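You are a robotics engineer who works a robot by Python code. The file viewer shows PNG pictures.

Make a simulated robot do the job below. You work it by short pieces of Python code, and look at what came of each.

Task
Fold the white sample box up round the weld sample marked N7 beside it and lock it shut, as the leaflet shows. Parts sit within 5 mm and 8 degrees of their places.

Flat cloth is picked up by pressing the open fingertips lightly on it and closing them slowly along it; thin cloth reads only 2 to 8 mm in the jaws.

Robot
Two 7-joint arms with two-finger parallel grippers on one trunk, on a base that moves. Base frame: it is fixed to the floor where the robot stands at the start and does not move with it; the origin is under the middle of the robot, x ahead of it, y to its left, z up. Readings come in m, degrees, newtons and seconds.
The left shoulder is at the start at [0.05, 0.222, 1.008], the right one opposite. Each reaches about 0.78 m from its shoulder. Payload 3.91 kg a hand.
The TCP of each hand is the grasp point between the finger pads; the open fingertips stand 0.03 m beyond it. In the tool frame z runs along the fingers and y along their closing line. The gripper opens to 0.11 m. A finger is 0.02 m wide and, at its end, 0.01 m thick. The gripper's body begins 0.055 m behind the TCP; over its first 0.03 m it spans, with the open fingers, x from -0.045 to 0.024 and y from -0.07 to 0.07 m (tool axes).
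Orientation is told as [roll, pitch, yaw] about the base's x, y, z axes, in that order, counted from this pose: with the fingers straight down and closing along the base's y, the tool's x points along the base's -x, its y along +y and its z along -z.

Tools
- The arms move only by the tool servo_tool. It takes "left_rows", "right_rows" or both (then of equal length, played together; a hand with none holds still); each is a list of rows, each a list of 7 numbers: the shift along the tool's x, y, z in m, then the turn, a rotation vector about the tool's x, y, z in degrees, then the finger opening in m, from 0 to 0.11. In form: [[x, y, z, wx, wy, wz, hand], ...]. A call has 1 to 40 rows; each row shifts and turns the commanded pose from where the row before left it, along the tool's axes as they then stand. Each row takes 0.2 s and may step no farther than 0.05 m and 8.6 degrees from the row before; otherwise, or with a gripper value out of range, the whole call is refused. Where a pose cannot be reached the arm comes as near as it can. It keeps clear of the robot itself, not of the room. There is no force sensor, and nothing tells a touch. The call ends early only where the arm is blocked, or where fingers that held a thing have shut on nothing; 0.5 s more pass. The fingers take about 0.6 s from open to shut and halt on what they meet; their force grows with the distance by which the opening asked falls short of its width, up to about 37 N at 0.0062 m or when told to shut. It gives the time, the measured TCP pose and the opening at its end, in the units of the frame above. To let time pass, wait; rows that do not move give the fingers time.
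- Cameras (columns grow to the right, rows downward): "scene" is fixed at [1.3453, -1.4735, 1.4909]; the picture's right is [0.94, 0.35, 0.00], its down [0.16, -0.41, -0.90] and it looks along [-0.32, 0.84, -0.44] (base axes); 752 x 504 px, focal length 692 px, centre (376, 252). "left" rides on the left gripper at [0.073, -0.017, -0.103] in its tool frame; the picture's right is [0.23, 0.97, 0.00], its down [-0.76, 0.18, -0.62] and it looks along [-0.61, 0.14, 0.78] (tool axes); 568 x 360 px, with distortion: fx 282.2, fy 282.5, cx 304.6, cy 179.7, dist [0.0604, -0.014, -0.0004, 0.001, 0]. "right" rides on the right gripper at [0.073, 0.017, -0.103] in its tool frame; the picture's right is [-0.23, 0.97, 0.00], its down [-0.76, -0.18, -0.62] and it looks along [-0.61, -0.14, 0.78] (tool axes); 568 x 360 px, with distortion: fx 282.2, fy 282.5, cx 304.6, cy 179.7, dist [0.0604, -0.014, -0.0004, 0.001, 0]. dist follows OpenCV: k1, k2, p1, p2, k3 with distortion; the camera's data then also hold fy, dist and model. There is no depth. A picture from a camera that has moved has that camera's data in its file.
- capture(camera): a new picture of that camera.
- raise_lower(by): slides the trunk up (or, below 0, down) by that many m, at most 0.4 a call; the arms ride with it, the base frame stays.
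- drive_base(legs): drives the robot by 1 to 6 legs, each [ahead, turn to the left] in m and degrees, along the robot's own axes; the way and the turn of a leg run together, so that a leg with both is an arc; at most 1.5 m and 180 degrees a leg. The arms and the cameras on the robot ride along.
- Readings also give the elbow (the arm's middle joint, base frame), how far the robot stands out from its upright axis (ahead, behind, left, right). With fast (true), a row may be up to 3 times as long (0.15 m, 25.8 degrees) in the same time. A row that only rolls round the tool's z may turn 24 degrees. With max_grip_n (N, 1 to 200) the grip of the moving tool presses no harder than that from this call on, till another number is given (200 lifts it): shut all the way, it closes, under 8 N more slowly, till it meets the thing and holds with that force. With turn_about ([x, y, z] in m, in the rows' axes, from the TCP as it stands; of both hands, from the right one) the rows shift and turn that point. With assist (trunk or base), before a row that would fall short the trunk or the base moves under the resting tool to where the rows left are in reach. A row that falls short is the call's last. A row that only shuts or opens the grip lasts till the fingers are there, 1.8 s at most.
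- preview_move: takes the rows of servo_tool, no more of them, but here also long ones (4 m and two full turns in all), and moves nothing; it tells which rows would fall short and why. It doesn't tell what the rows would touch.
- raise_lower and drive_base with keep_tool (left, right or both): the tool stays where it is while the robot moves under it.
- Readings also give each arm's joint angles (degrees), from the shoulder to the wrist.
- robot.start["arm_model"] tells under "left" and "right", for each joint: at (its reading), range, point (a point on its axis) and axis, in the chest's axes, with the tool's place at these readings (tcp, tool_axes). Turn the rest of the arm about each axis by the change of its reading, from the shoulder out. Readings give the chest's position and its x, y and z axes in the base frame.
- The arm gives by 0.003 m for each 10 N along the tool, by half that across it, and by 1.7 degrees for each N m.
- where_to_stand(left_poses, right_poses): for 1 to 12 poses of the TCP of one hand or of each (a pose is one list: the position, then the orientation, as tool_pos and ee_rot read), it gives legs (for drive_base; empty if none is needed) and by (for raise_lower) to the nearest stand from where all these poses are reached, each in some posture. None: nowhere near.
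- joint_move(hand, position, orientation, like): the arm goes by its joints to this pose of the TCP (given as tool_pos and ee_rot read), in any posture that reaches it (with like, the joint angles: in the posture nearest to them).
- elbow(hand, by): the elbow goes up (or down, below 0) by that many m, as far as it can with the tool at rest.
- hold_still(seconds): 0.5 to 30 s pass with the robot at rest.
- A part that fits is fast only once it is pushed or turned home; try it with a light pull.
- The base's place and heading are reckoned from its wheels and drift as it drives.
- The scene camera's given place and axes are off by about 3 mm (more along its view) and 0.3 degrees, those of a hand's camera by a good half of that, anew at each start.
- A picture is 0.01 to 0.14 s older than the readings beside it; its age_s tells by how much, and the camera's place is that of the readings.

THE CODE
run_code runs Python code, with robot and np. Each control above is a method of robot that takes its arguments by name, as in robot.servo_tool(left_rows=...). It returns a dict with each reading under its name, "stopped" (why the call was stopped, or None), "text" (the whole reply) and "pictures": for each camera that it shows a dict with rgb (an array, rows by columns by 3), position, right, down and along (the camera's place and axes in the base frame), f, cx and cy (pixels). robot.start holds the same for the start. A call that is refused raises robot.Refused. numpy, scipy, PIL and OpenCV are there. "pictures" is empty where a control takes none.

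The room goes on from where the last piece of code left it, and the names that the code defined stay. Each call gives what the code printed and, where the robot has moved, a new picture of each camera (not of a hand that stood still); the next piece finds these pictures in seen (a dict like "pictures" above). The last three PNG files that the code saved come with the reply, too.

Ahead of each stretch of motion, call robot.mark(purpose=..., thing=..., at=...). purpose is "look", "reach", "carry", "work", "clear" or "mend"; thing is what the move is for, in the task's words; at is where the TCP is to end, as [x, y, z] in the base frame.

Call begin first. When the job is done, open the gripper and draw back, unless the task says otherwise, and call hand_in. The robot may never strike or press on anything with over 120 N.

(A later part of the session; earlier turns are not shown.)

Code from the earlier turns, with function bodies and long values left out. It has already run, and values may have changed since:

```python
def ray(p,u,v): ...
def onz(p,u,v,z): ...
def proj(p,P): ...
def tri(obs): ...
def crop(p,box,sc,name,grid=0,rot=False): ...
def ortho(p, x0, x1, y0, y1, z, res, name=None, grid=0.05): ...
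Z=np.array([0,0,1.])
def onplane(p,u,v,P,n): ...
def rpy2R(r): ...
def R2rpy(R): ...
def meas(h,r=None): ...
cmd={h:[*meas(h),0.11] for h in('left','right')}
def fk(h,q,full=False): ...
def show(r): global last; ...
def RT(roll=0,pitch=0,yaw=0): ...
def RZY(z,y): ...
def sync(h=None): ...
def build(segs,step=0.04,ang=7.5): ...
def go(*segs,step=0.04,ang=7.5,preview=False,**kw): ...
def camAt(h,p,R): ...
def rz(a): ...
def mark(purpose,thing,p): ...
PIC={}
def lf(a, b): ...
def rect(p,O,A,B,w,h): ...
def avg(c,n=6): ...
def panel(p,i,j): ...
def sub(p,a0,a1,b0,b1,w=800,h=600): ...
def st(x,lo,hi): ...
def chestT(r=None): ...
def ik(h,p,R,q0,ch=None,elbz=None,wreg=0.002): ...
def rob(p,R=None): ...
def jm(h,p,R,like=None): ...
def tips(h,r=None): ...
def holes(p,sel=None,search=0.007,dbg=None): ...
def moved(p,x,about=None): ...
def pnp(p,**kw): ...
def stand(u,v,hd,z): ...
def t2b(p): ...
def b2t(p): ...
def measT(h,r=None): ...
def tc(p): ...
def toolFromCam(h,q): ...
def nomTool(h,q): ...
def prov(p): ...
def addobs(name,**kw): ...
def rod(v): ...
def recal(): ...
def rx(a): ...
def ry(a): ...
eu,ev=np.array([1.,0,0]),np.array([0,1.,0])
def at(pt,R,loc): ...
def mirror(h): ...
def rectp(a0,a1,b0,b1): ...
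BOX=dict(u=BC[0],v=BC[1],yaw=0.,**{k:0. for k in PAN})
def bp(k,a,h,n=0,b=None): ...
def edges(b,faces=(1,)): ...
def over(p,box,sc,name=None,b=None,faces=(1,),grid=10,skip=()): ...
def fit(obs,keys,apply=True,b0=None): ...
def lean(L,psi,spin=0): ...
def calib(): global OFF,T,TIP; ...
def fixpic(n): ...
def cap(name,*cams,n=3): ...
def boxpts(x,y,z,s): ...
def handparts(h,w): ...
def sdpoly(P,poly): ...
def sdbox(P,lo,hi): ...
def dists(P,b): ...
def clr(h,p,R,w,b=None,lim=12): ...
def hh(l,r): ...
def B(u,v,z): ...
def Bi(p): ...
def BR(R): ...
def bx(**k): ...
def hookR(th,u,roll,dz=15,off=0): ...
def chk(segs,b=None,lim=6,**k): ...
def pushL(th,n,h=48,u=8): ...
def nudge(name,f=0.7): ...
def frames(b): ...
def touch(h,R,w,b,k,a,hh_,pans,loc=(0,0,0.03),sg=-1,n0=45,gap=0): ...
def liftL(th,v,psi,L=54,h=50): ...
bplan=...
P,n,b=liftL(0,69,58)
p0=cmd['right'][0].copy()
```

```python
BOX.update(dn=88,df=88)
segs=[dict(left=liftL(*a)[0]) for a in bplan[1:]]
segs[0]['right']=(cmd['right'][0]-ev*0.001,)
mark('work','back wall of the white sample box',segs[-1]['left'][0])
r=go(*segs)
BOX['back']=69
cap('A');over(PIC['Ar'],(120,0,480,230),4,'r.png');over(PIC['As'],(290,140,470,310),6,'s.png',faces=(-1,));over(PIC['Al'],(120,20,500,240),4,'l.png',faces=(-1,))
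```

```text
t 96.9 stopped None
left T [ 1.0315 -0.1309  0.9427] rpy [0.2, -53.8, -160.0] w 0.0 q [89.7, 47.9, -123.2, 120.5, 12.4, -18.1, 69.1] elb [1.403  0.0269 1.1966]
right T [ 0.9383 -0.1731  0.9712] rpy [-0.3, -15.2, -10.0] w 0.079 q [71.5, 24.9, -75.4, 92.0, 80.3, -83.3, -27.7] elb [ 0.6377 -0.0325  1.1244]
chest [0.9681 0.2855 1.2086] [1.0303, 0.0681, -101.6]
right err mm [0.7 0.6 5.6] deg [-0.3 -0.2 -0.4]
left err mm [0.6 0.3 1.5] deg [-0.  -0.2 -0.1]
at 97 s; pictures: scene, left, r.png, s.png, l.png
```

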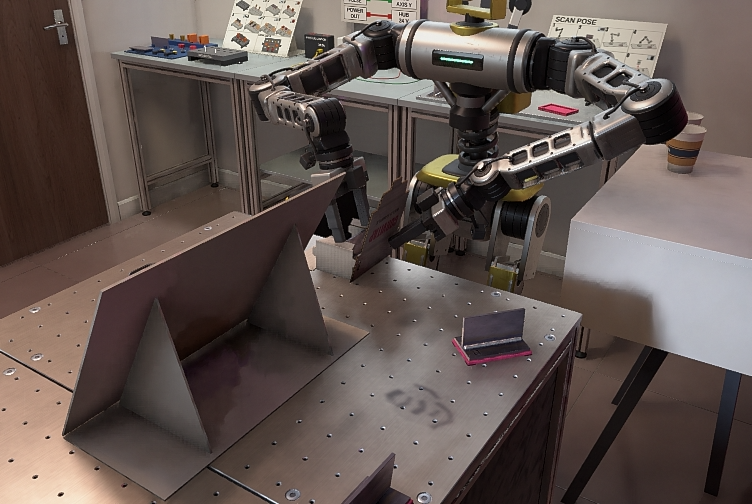

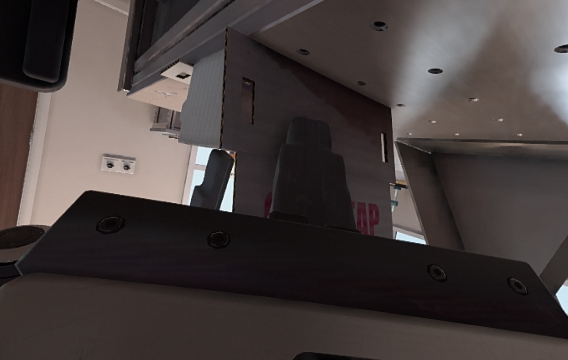

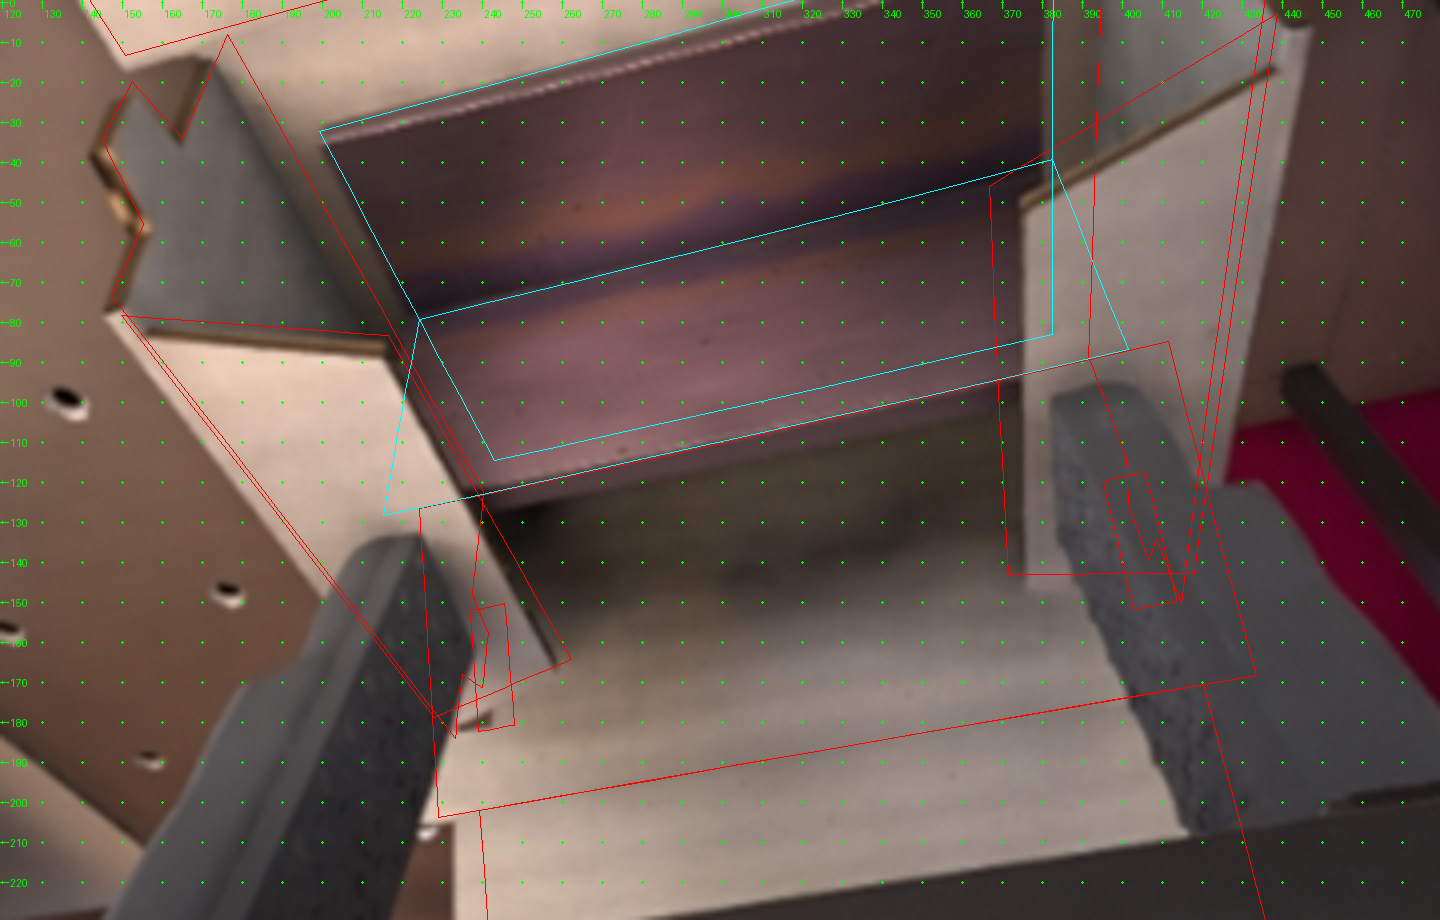

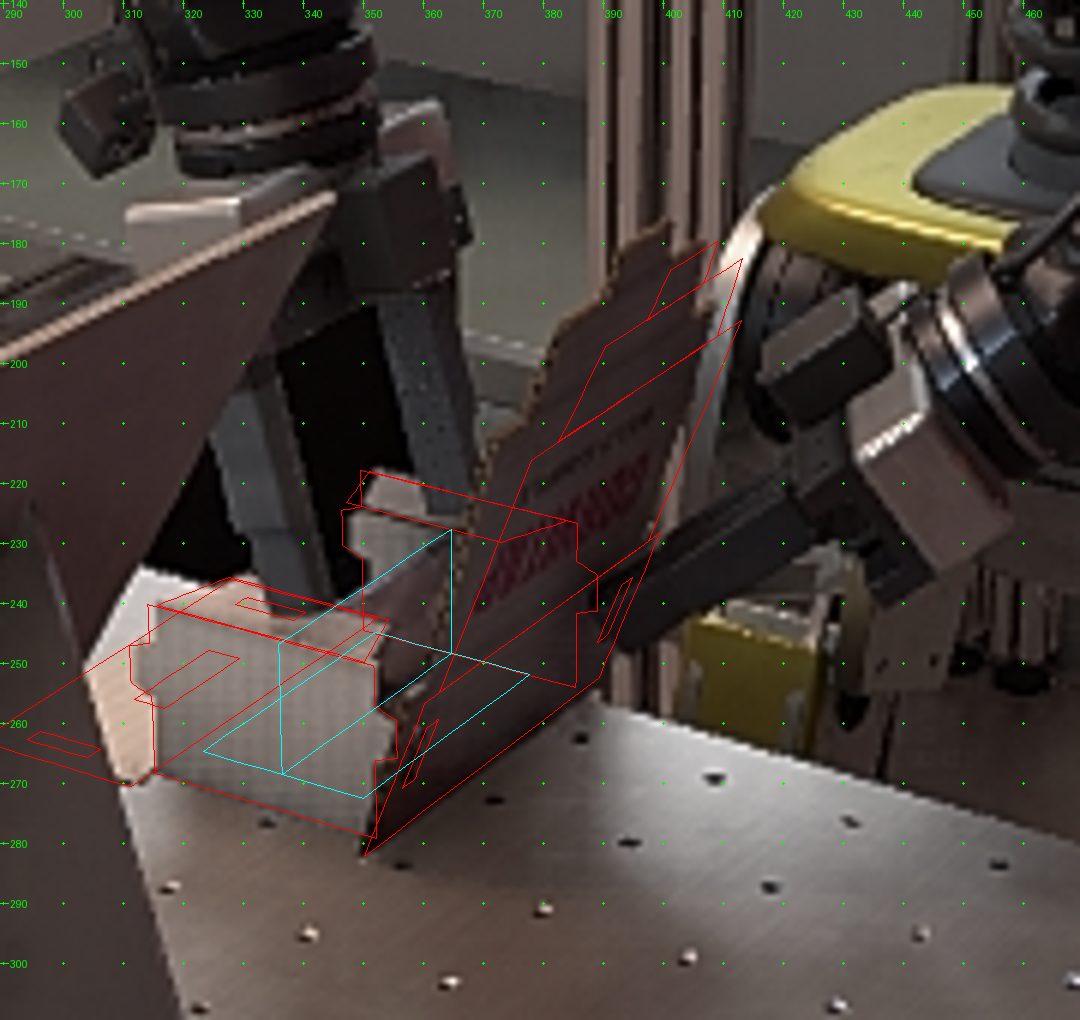

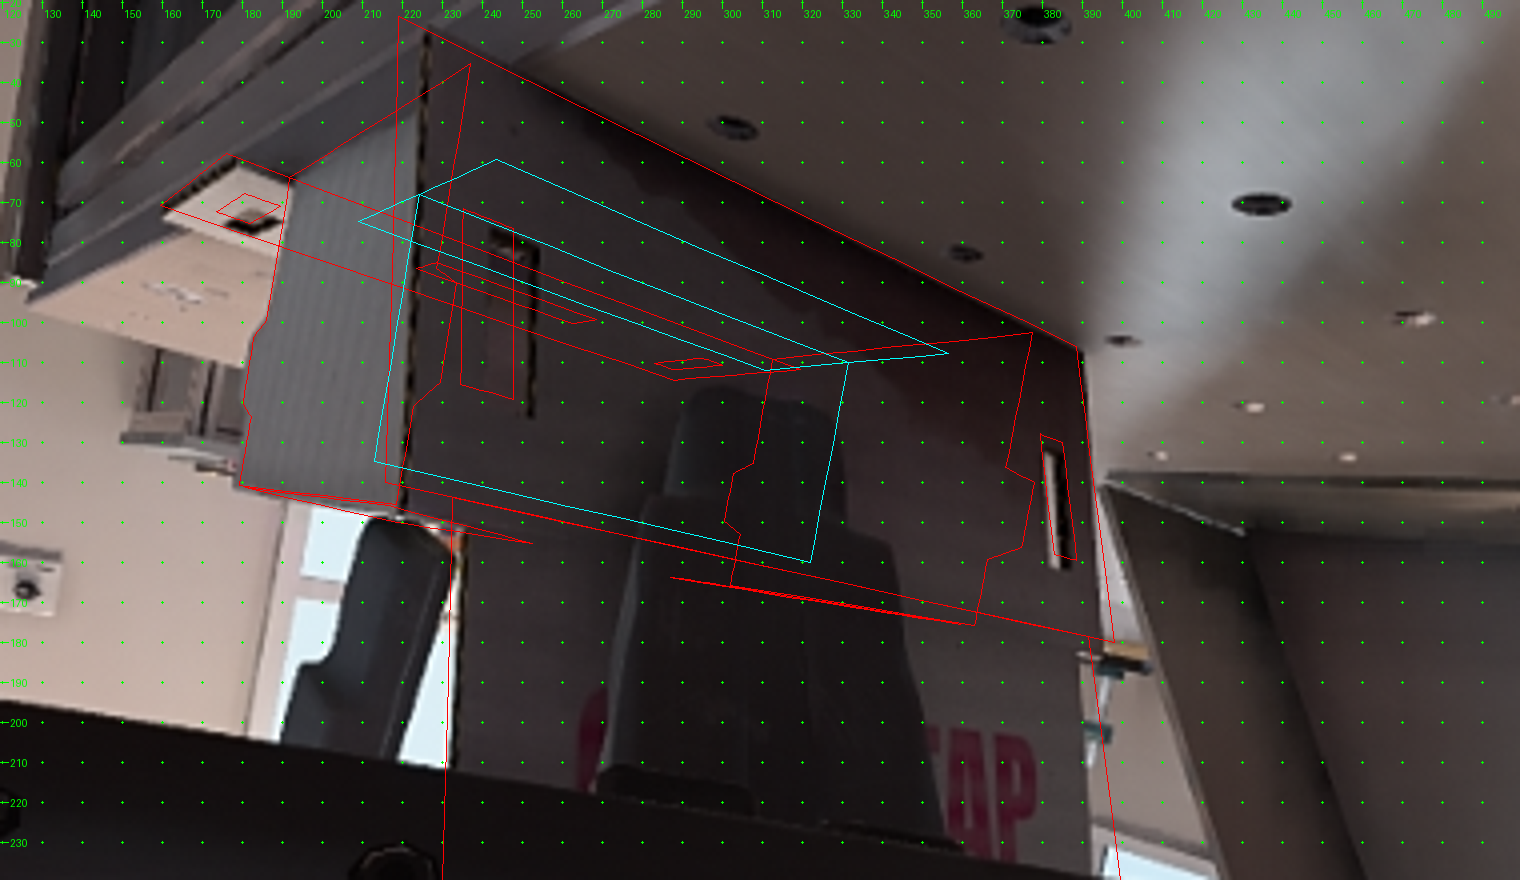

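```python
print(clr('right',*PIC['Ar']['tool'],0.079,bx(back=92),lim=25))
segs=[dict(left=liftL(*a)[0]) for a in[(73,24,29),(76,23,28),(79,22,27)]]
mark('work','back wall of the white sample box',liftL(90,22,27)[0][0])
r=go(*segs)
BOX['back']=82
def gam(p,g=0.55):
    q=dict(p);q['rgb']=(255*(p['rgb']/255.)**g).astype(np.uint8);return q
cap('B');crop(gam(PIC['Bl']),(190,20,420,200),7,'l.png',grid=10);over(PIC['Bs'],(290,140,470,310),5,'s.png',faces=(-1,))
```

```text
{'f+:near': 10.7, 'f+:dn': -0.1, 'f+:back': 24.2, 'f+:lid': 23.9, 'f+:sample': 8.5, 'f-:far': 8.5, 'f-:df': 0.4, 'f-:back': 24.7, 'f-:lid': 24.3, 'f-:sample': 9.0, 'body:lid': 13.6, 'body:tuck': 9.5, 'body:tongue': 14.2}
t 98.0 stopped None
left T [ 1.0249 -0.1334  0.9424] rpy [0.1, -53.7, -162.7] w 0.0 q [91.9, 46.2, -125.1, 118.6, 14.1, -14.4, 67.9] elb [1.3935 0.0205 1.2018]
right T [ 0.9365 -0.1751  0.9702] rpy [-0.4, -14.9, -9.9] w 0.0784 q [71.6, 25.0, -75.4, 91.9, 80.3, -83.5, -27.9] elb [ 0.6361 -0.0345  1.1259]
chest [0.9682 0.2854 1.2086] [1.0303, 0.0681, -101.6]
left err mm [ 1.3  2.3 -2.7] deg [ 0.1 -0.3  0.1]
at 98 s; pictures: scene, left, l.png, s.png
```

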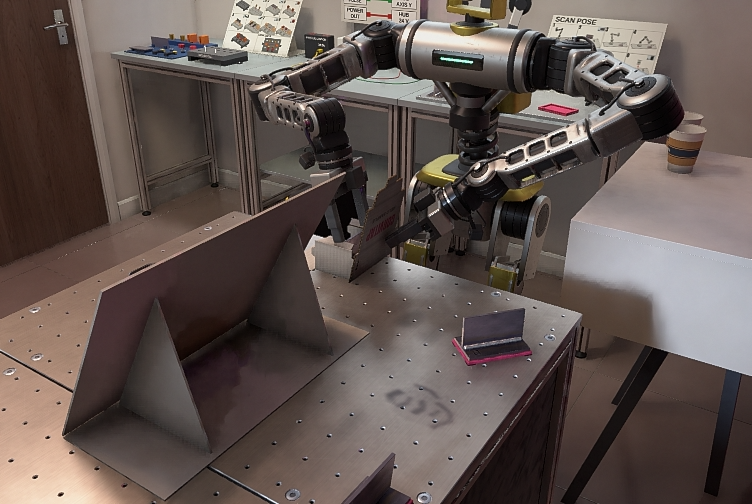

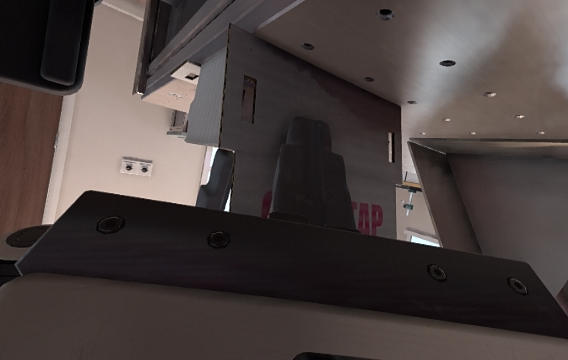

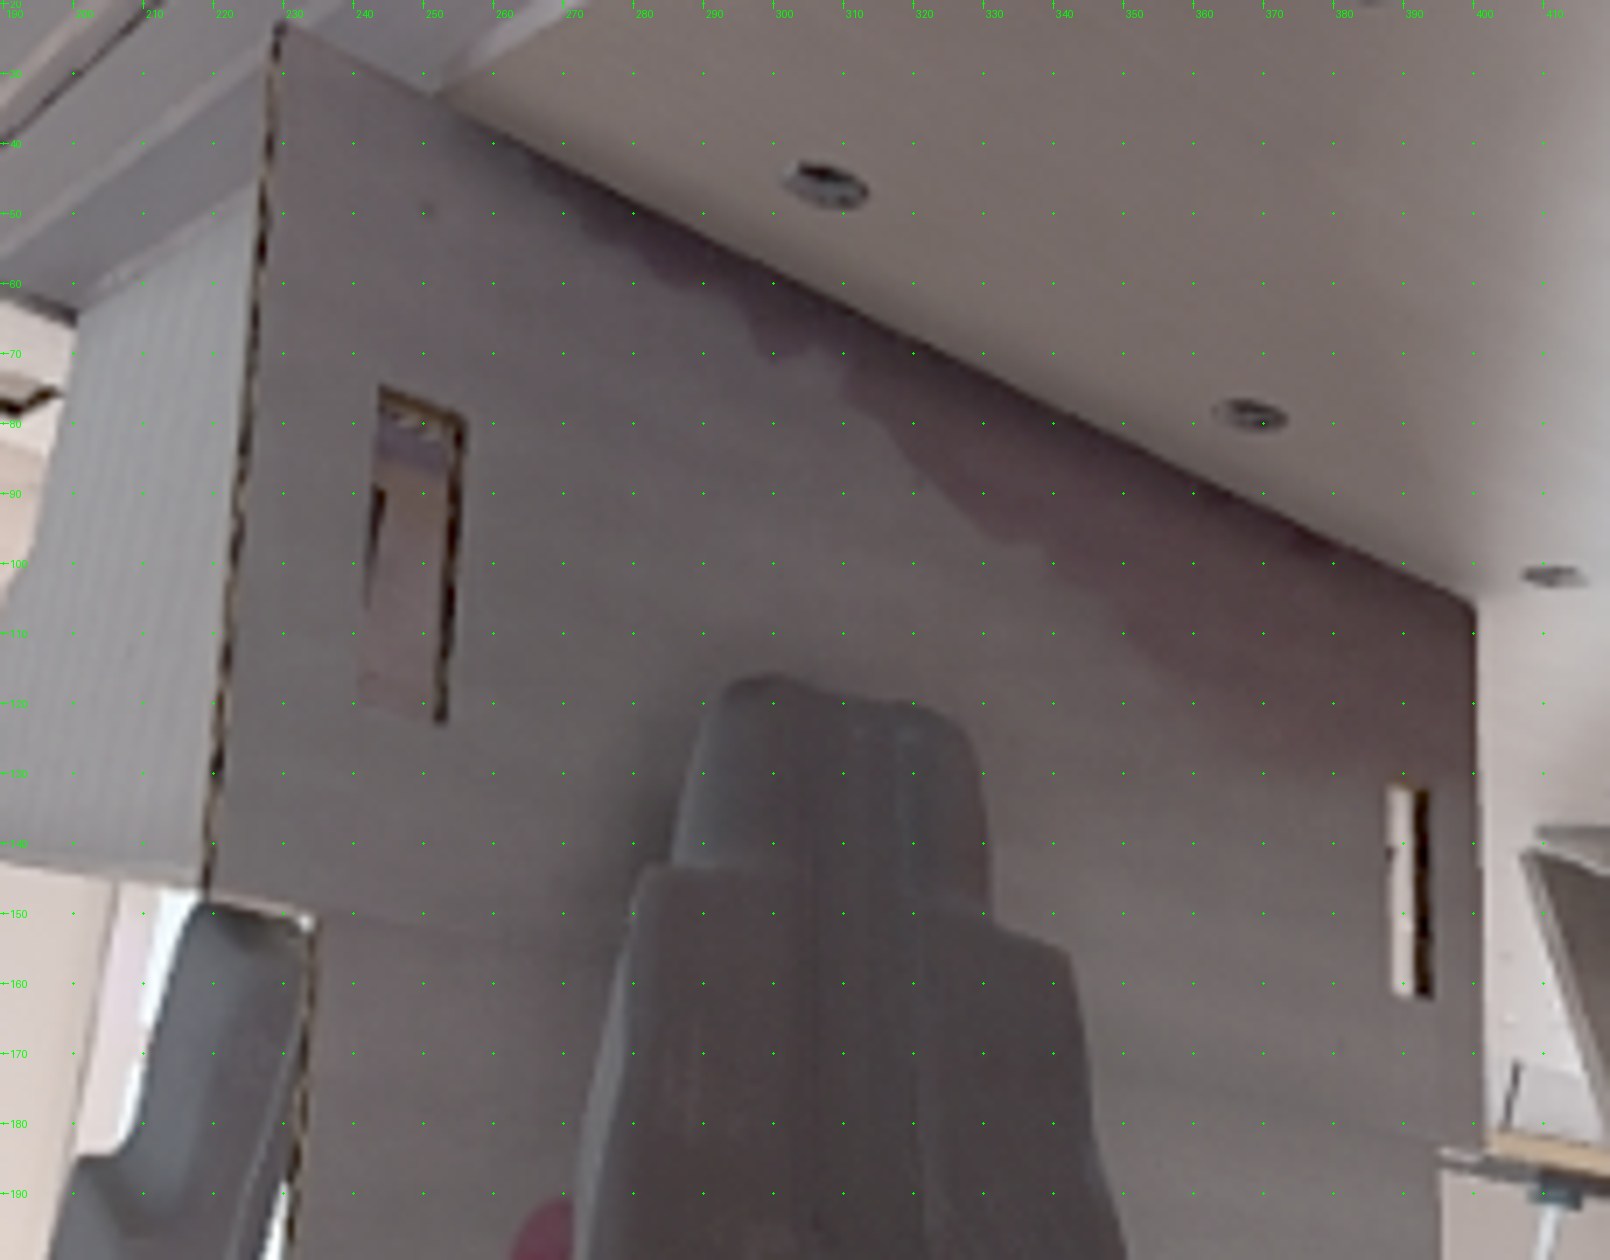

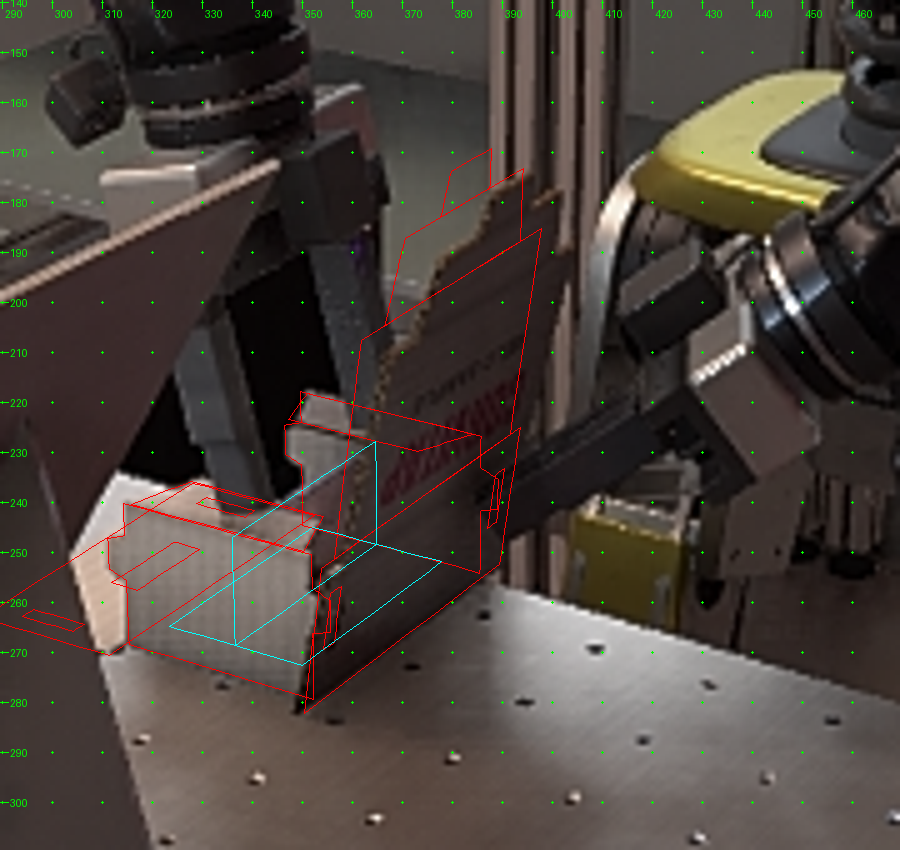

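```python
L_=PIC['Bl']
ob=[(L_,'back',-71,0,-1.3,230.5,23),(L_,'back',71,0,-1.3,400.3,106.3),(L_,'back',-71,63,-1.3,219.5,148.5),(L_,'back',71,63,-1.3,402,183.7),
(L_,'back',-62.2,23.3,-1.3,243.7,74.3),(L_,'back',-55.2,23.3,-1.3,256.3,79),(L_,'back',-55.2,47.3,-1.3,253.4,123),(L_,'back',-62.2,47.3,-1.3,240.3,120),
(L_,'back',55.2,23.3,-1.3,387.7,130.5),(L_,'back',62.2,23.3,-1.3,393.6,132.3),(L_,'back',62.2,47.3,-1.3,394.3,162.3),(L_,'back',55.2,47.3,-1.3,388.5,161.3),(L_,'near',-41.5,0,-1.3,200.8,64)]
b1=fit(ob,['u','v','z','yaw','back'],apply=False)
for a in(86,88,90,92): print(a,proj(L_,[bp('near',49.3,29.8,1.3,{**b1,'near':a}),bp('near',49.3,42.6,1.3,{**b1,'near':a}),bp('near',-41.5,59,-1.3,{**b1,'near':a})]).round(1).tolist(),proj(L_,bp('far',-49.3,29.8,-1.3,{**b1,'far':a})).round(1))
over(gam(L_),(160,10,300,170),8,'l.png',b=b1,faces=(-1,))
over(PIC['Br'],(120,0,480,230),4,'r.png',b={**b1,'z':0},faces=(-1,))
crop(gam(PIC['Bs']),(335,240,375,290),20,'s.png',grid=5)
```

```text
{'u': 0.9403, 'v': -0.1743, 'z': -0.0002, 'yaw': 0.6, 'back': 75.7} res [-0.4 -0.3 -0.1  0.1  0.6 -1.  -0.4  1.3 -0.  -0.3 -0.1 -0.  -0.   0.7
  0.1 -0.   0.3 -0.6  0.1 -0.2 -0.2  0.6 -0.2 -0.   0.2  0.6]
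86 [[245.3, 90.8], [239.3, 115.4], [182.4, 140.7]] [[391.1 141.6]]
88 [[247.1, 91.5], [241.9, 116.2], [185.2, 141.4]] [[390.3 141.4]]
90 [[249.0, 92.0], [244.6, 116.9], [188.0, 142.1]] [[389.4 141.2]]
92 [[250.8, 92.5], [247.2, 117.5], [190.8, 142.7]] [[388.6 140.9]]
at 98 s; pictures: l.png, r.png, s.png
```

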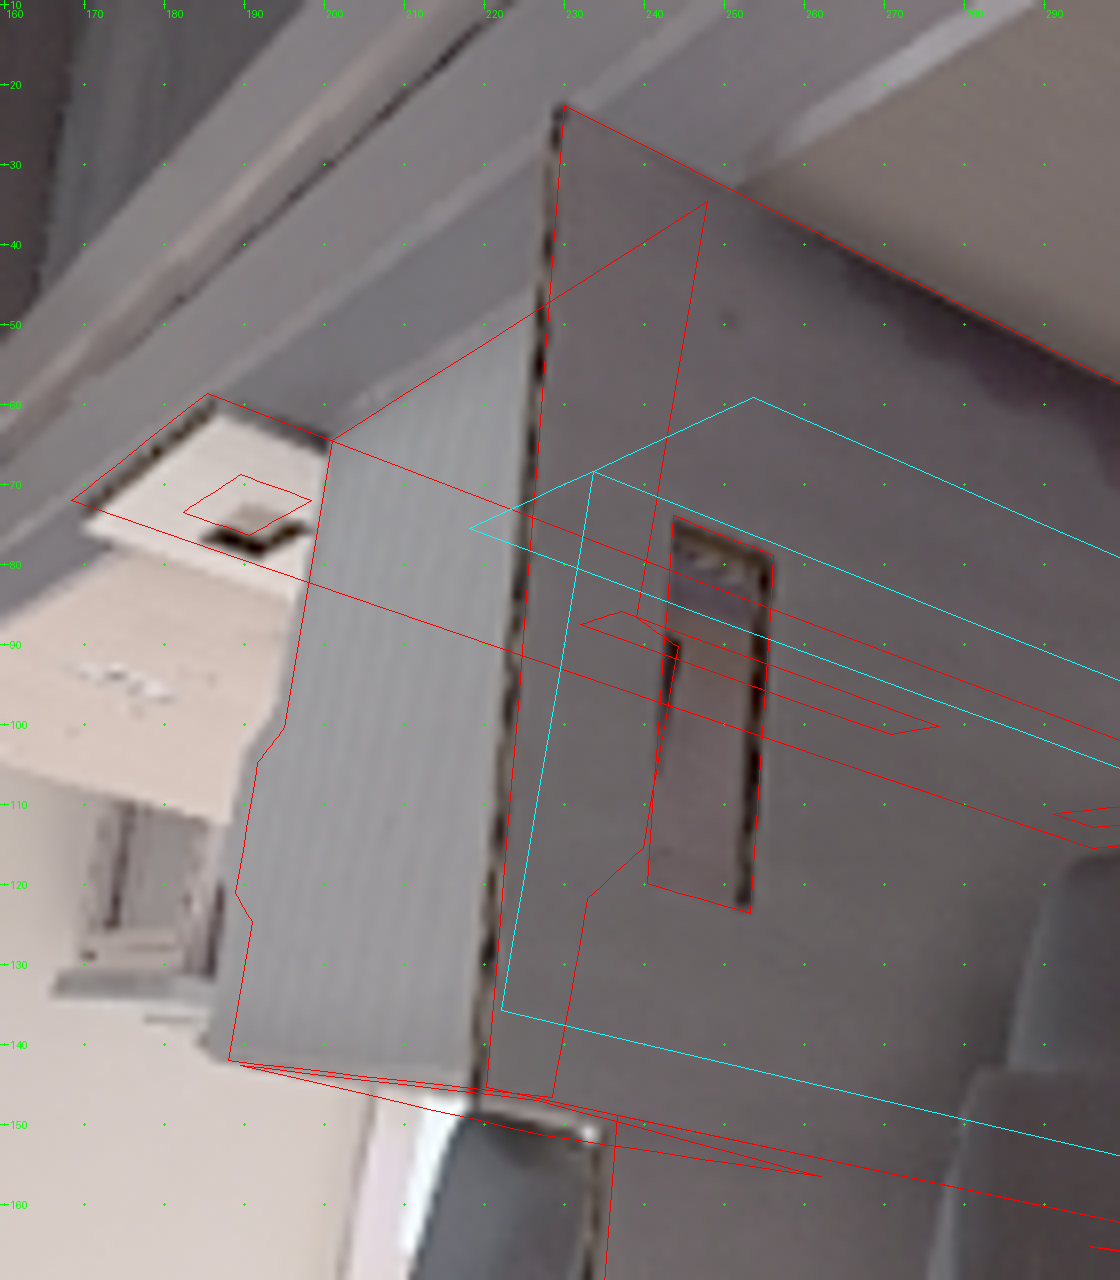

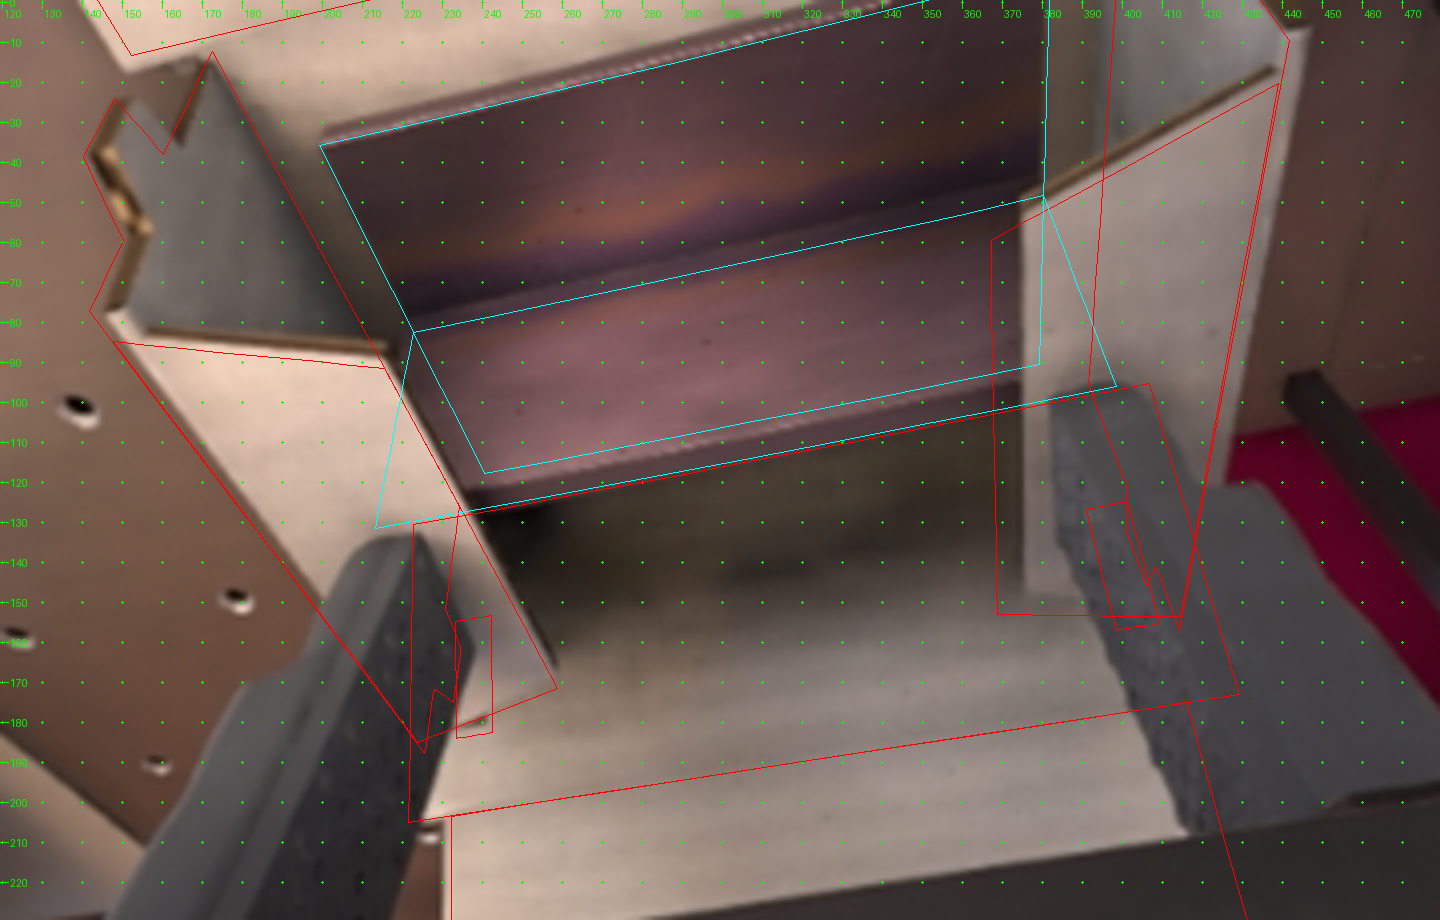

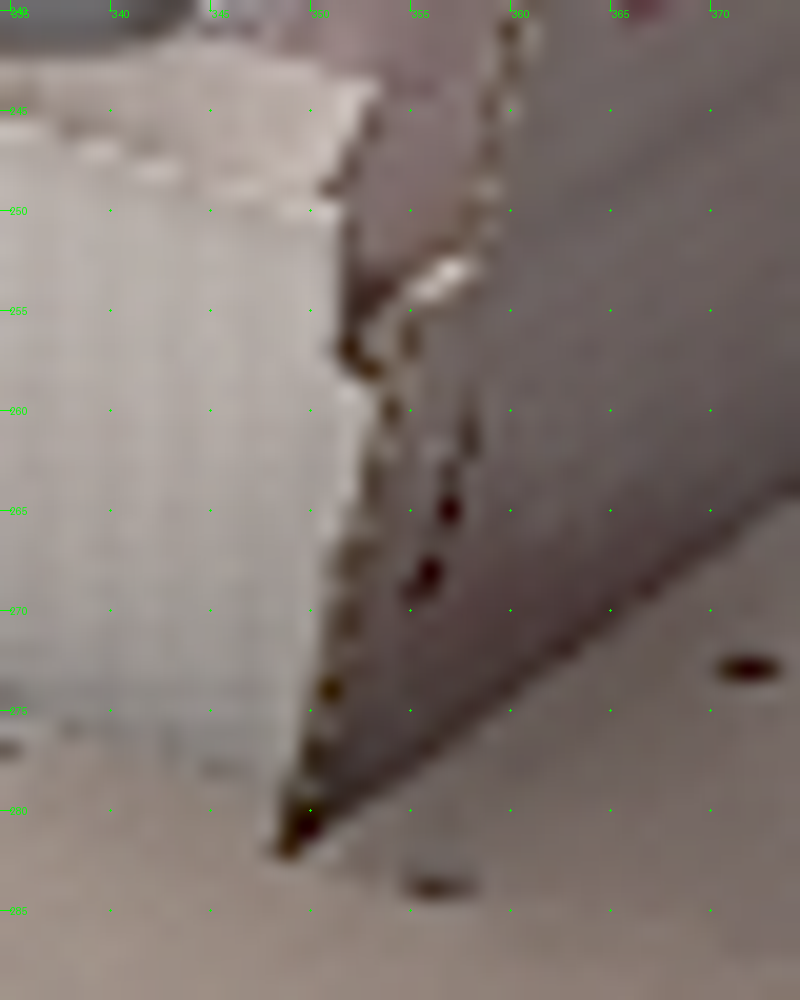

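```python
BOX.update(u=0.9395,v=-0.1738,yaw=1.5,back=74)
mark('mend','side walls of the white sample box',cmd['right'][0]-ev*0.0035)
r=go(dict(left=(cmd['left'][0]+[0.0045,0.001,-0.002],)),dict(right=(cmd['right'][0]+[-0.0005,-0.0035,0],None,0.0755),n=3))
cap('C');over(gam(PIC['Cl']),(160,10,420,200),5.5,'l.png',faces=(-1,));over(PIC['Cr'],(120,0,480,230),4,'r.png',faces=(-1,))
```

```text
t 98.9 stopped None
left T [ 1.0282 -0.1332  0.9442] rpy [0.3, -54.1, -162.8] w 0.0 q [91.5, 46.9, -124.7, 118.8, 13.5, -14.1, 67.7] elb [1.3948 0.0227 1.2014]
right T [ 0.9381 -0.1767  0.9702] rpy [-0.1, -15.2, -9.7] w 0.0754 q [71.5, 24.9, -75.3, 91.2, 80.5, -83.3, -28.7] elb [ 0.6389 -0.033   1.1245]
chest [0.968  0.2855 1.2086] [1.0303, 0.0681, -101.6]
right err mm [1.  0.4 4.6] deg [-0.1 -0.2 -0. ]
left err mm [0.  1.5 1.1] deg [-0.2  0.   0.2]
at 99 s; pictures: scene, right, l.png, r.png
```

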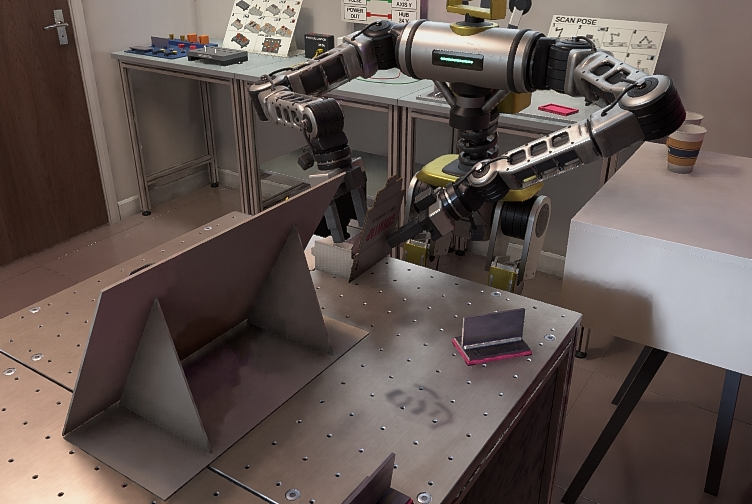

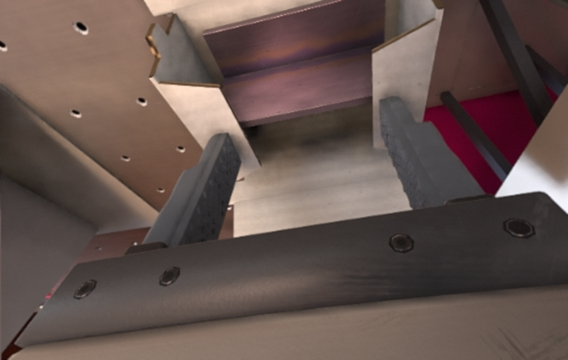

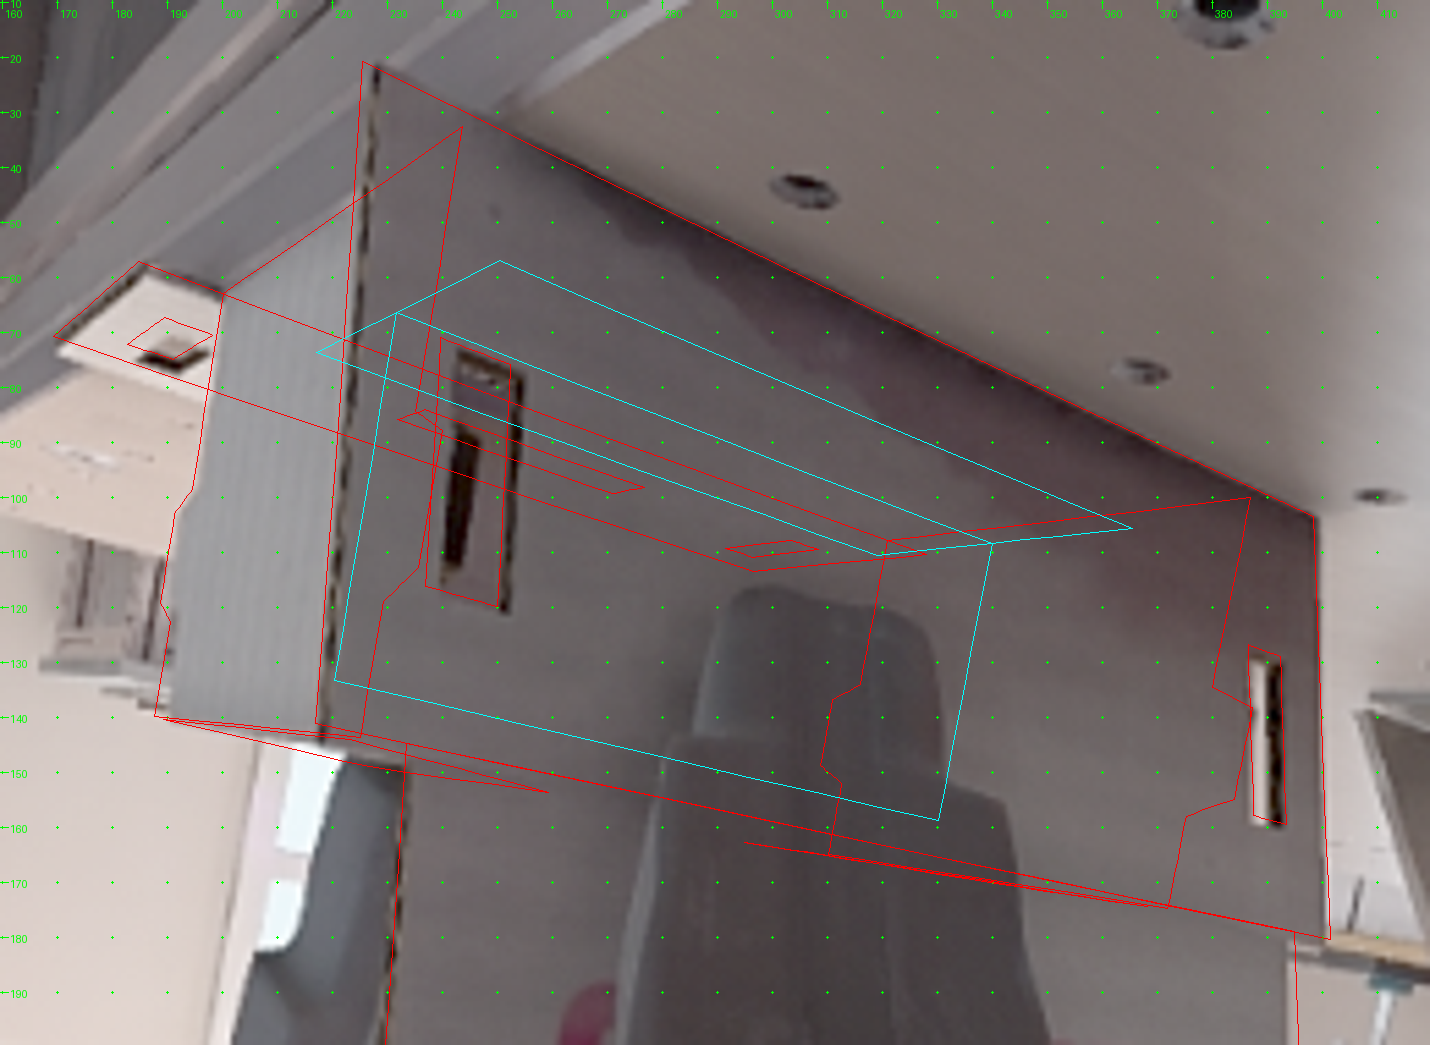

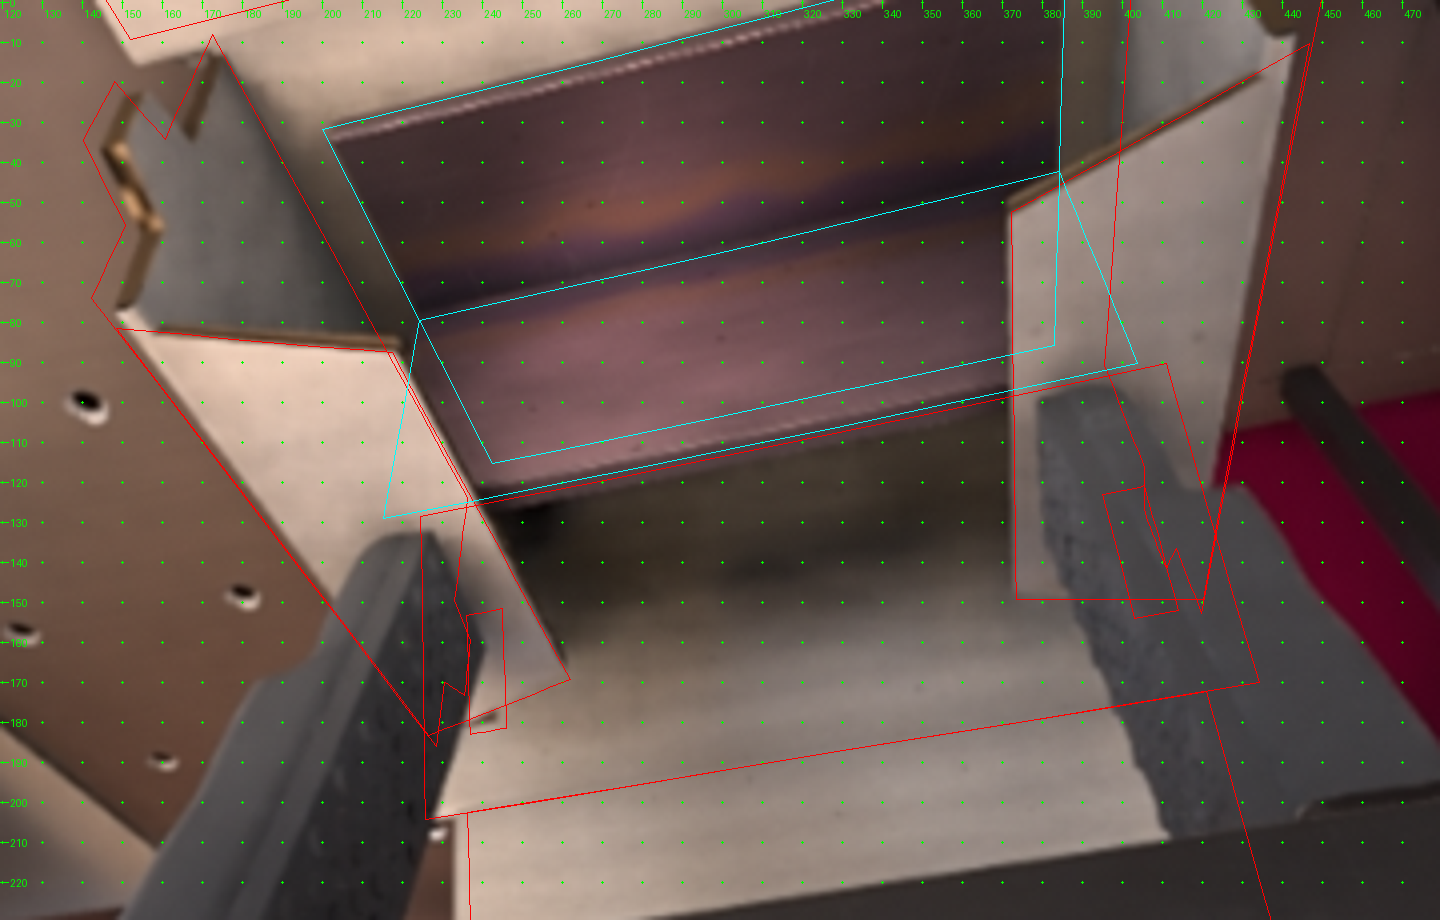

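```python
segs=[dict(left=liftL(*a)[0]) for a in[(76,22,27),(79,22,27),(81,22,27)]]
mark('work','back wall of the white sample box',liftL(90,22,27)[0][0])
r=go(*segs)
BOX['back']=83
cap('D');over(gam(PIC['Dl']),(160,10,420,200),5.5,'l.png',faces=(-1,),skip=('s','front','dn','df'));over(PIC['Ds'],(290,140,470,310),5,'s.png',faces=(-1,))
```

```text
t 99.8 stopped None
left T [ 1.0216 -0.1369  0.9459] rpy [0.2, -54.0, -163.7] w 0.0 q [92.7, 45.3, -125.4, 117.6, 14.7, -13.0, 67.7] elb [1.3922 0.0156 1.2078]
right T [ 0.9381 -0.1769  0.9703] rpy [-0.3, -15.3, -9.8] w 0.0754 q [71.6, 24.8, -75.3, 91.1, 80.5, -83.4, -28.7] elb [ 0.6385 -0.0339  1.1233]
chest [0.9679 0.2855 1.2086] [1.0303, 0.0681, -101.6]
left err mm [0.2 1.7 0.1] deg [-0.1 -0.  -0. ]
at 100 s; pictures: scene, left, l.png, s.png
```

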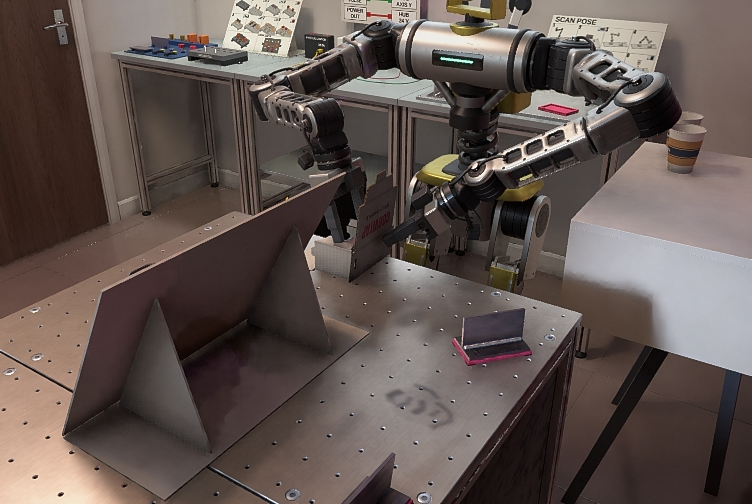

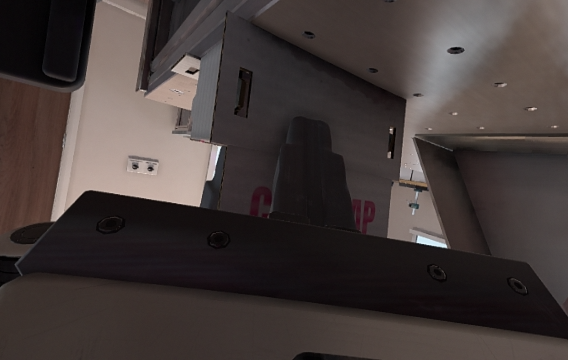

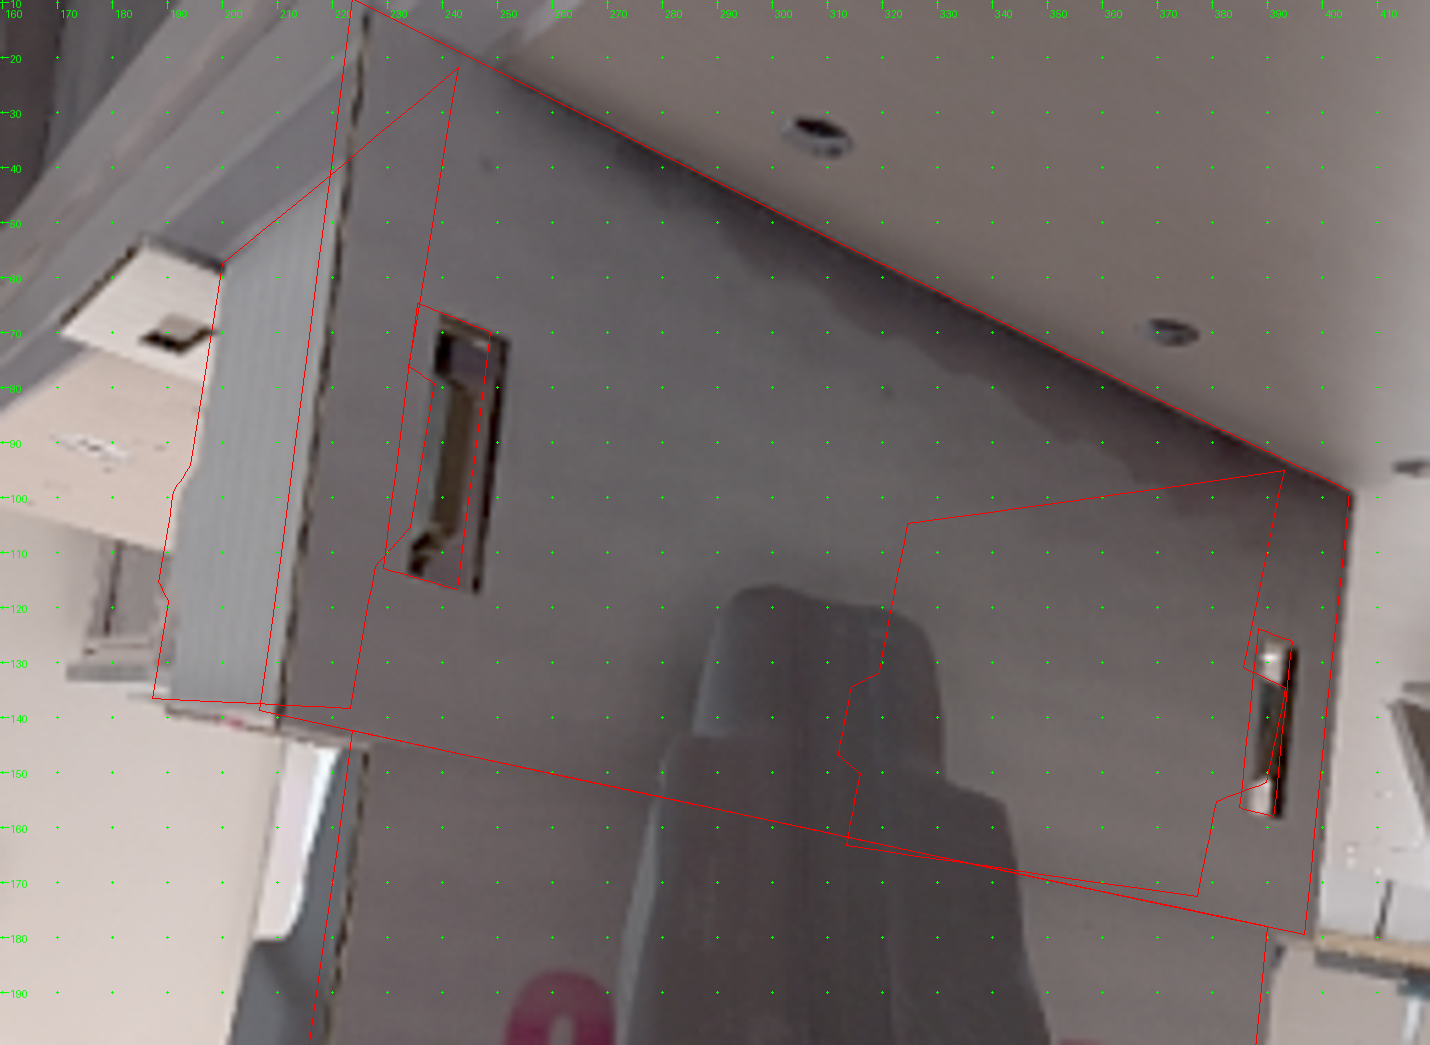

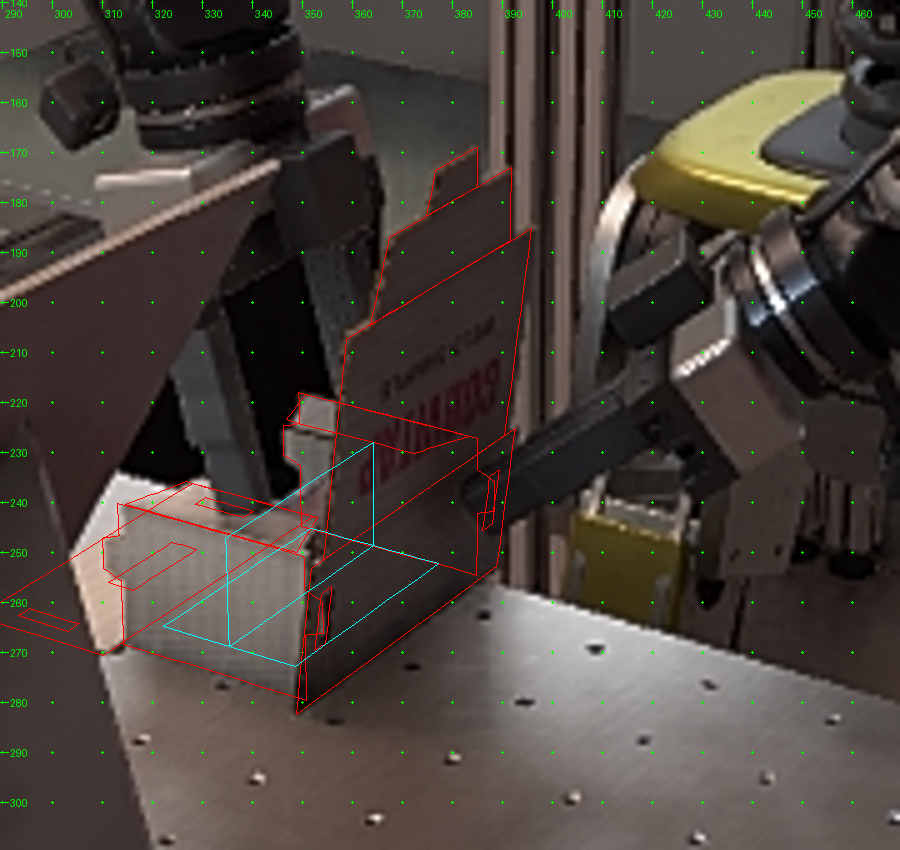

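```python
segs=[dict(left=liftL(*a)[0]) for a in[(84,21,27),(87,20,27),(89.5,20,27),(91,20,27)]]
mark('work','back wall of the white sample box',segs[-1]['left'][0])
r=go(*segs)
BOX['back']=90
cap('E');over(gam(PIC['El']),(160,0,420,200),5.5,'l.png',faces=(-1,),skip=('s','front','dn','df'));over(PIC['Es'],(290,140,470,310),5,'s.png',faces=(-1,))
```

```text
t 100.8 stopped None
left T [ 1.0148 -0.1381  0.9487] rpy [0.0, -53.9, -163.7] w 0.0 q [93.0, 43.5, -125.1, 117.2, 15.8, -13.7, 68.0] elb [1.3831 0.0095 1.2058]
right T [ 0.9378 -0.1773  0.9703] rpy [-0.3, -15.2, -9.8] w 0.0754 q [71.6, 24.8, -75.3, 91.0, 80.4, -83.4, -28.7] elb [ 0.6385 -0.0339  1.1233]
chest [0.9682 0.2857 1.2086] [1.0303, 0.0681, -101.6]
left err mm [3.1 2.8 0.6] deg [ 0.  -0.1 -0.2]
at 101 s; pictures: scene, left, l.png, s.png
```

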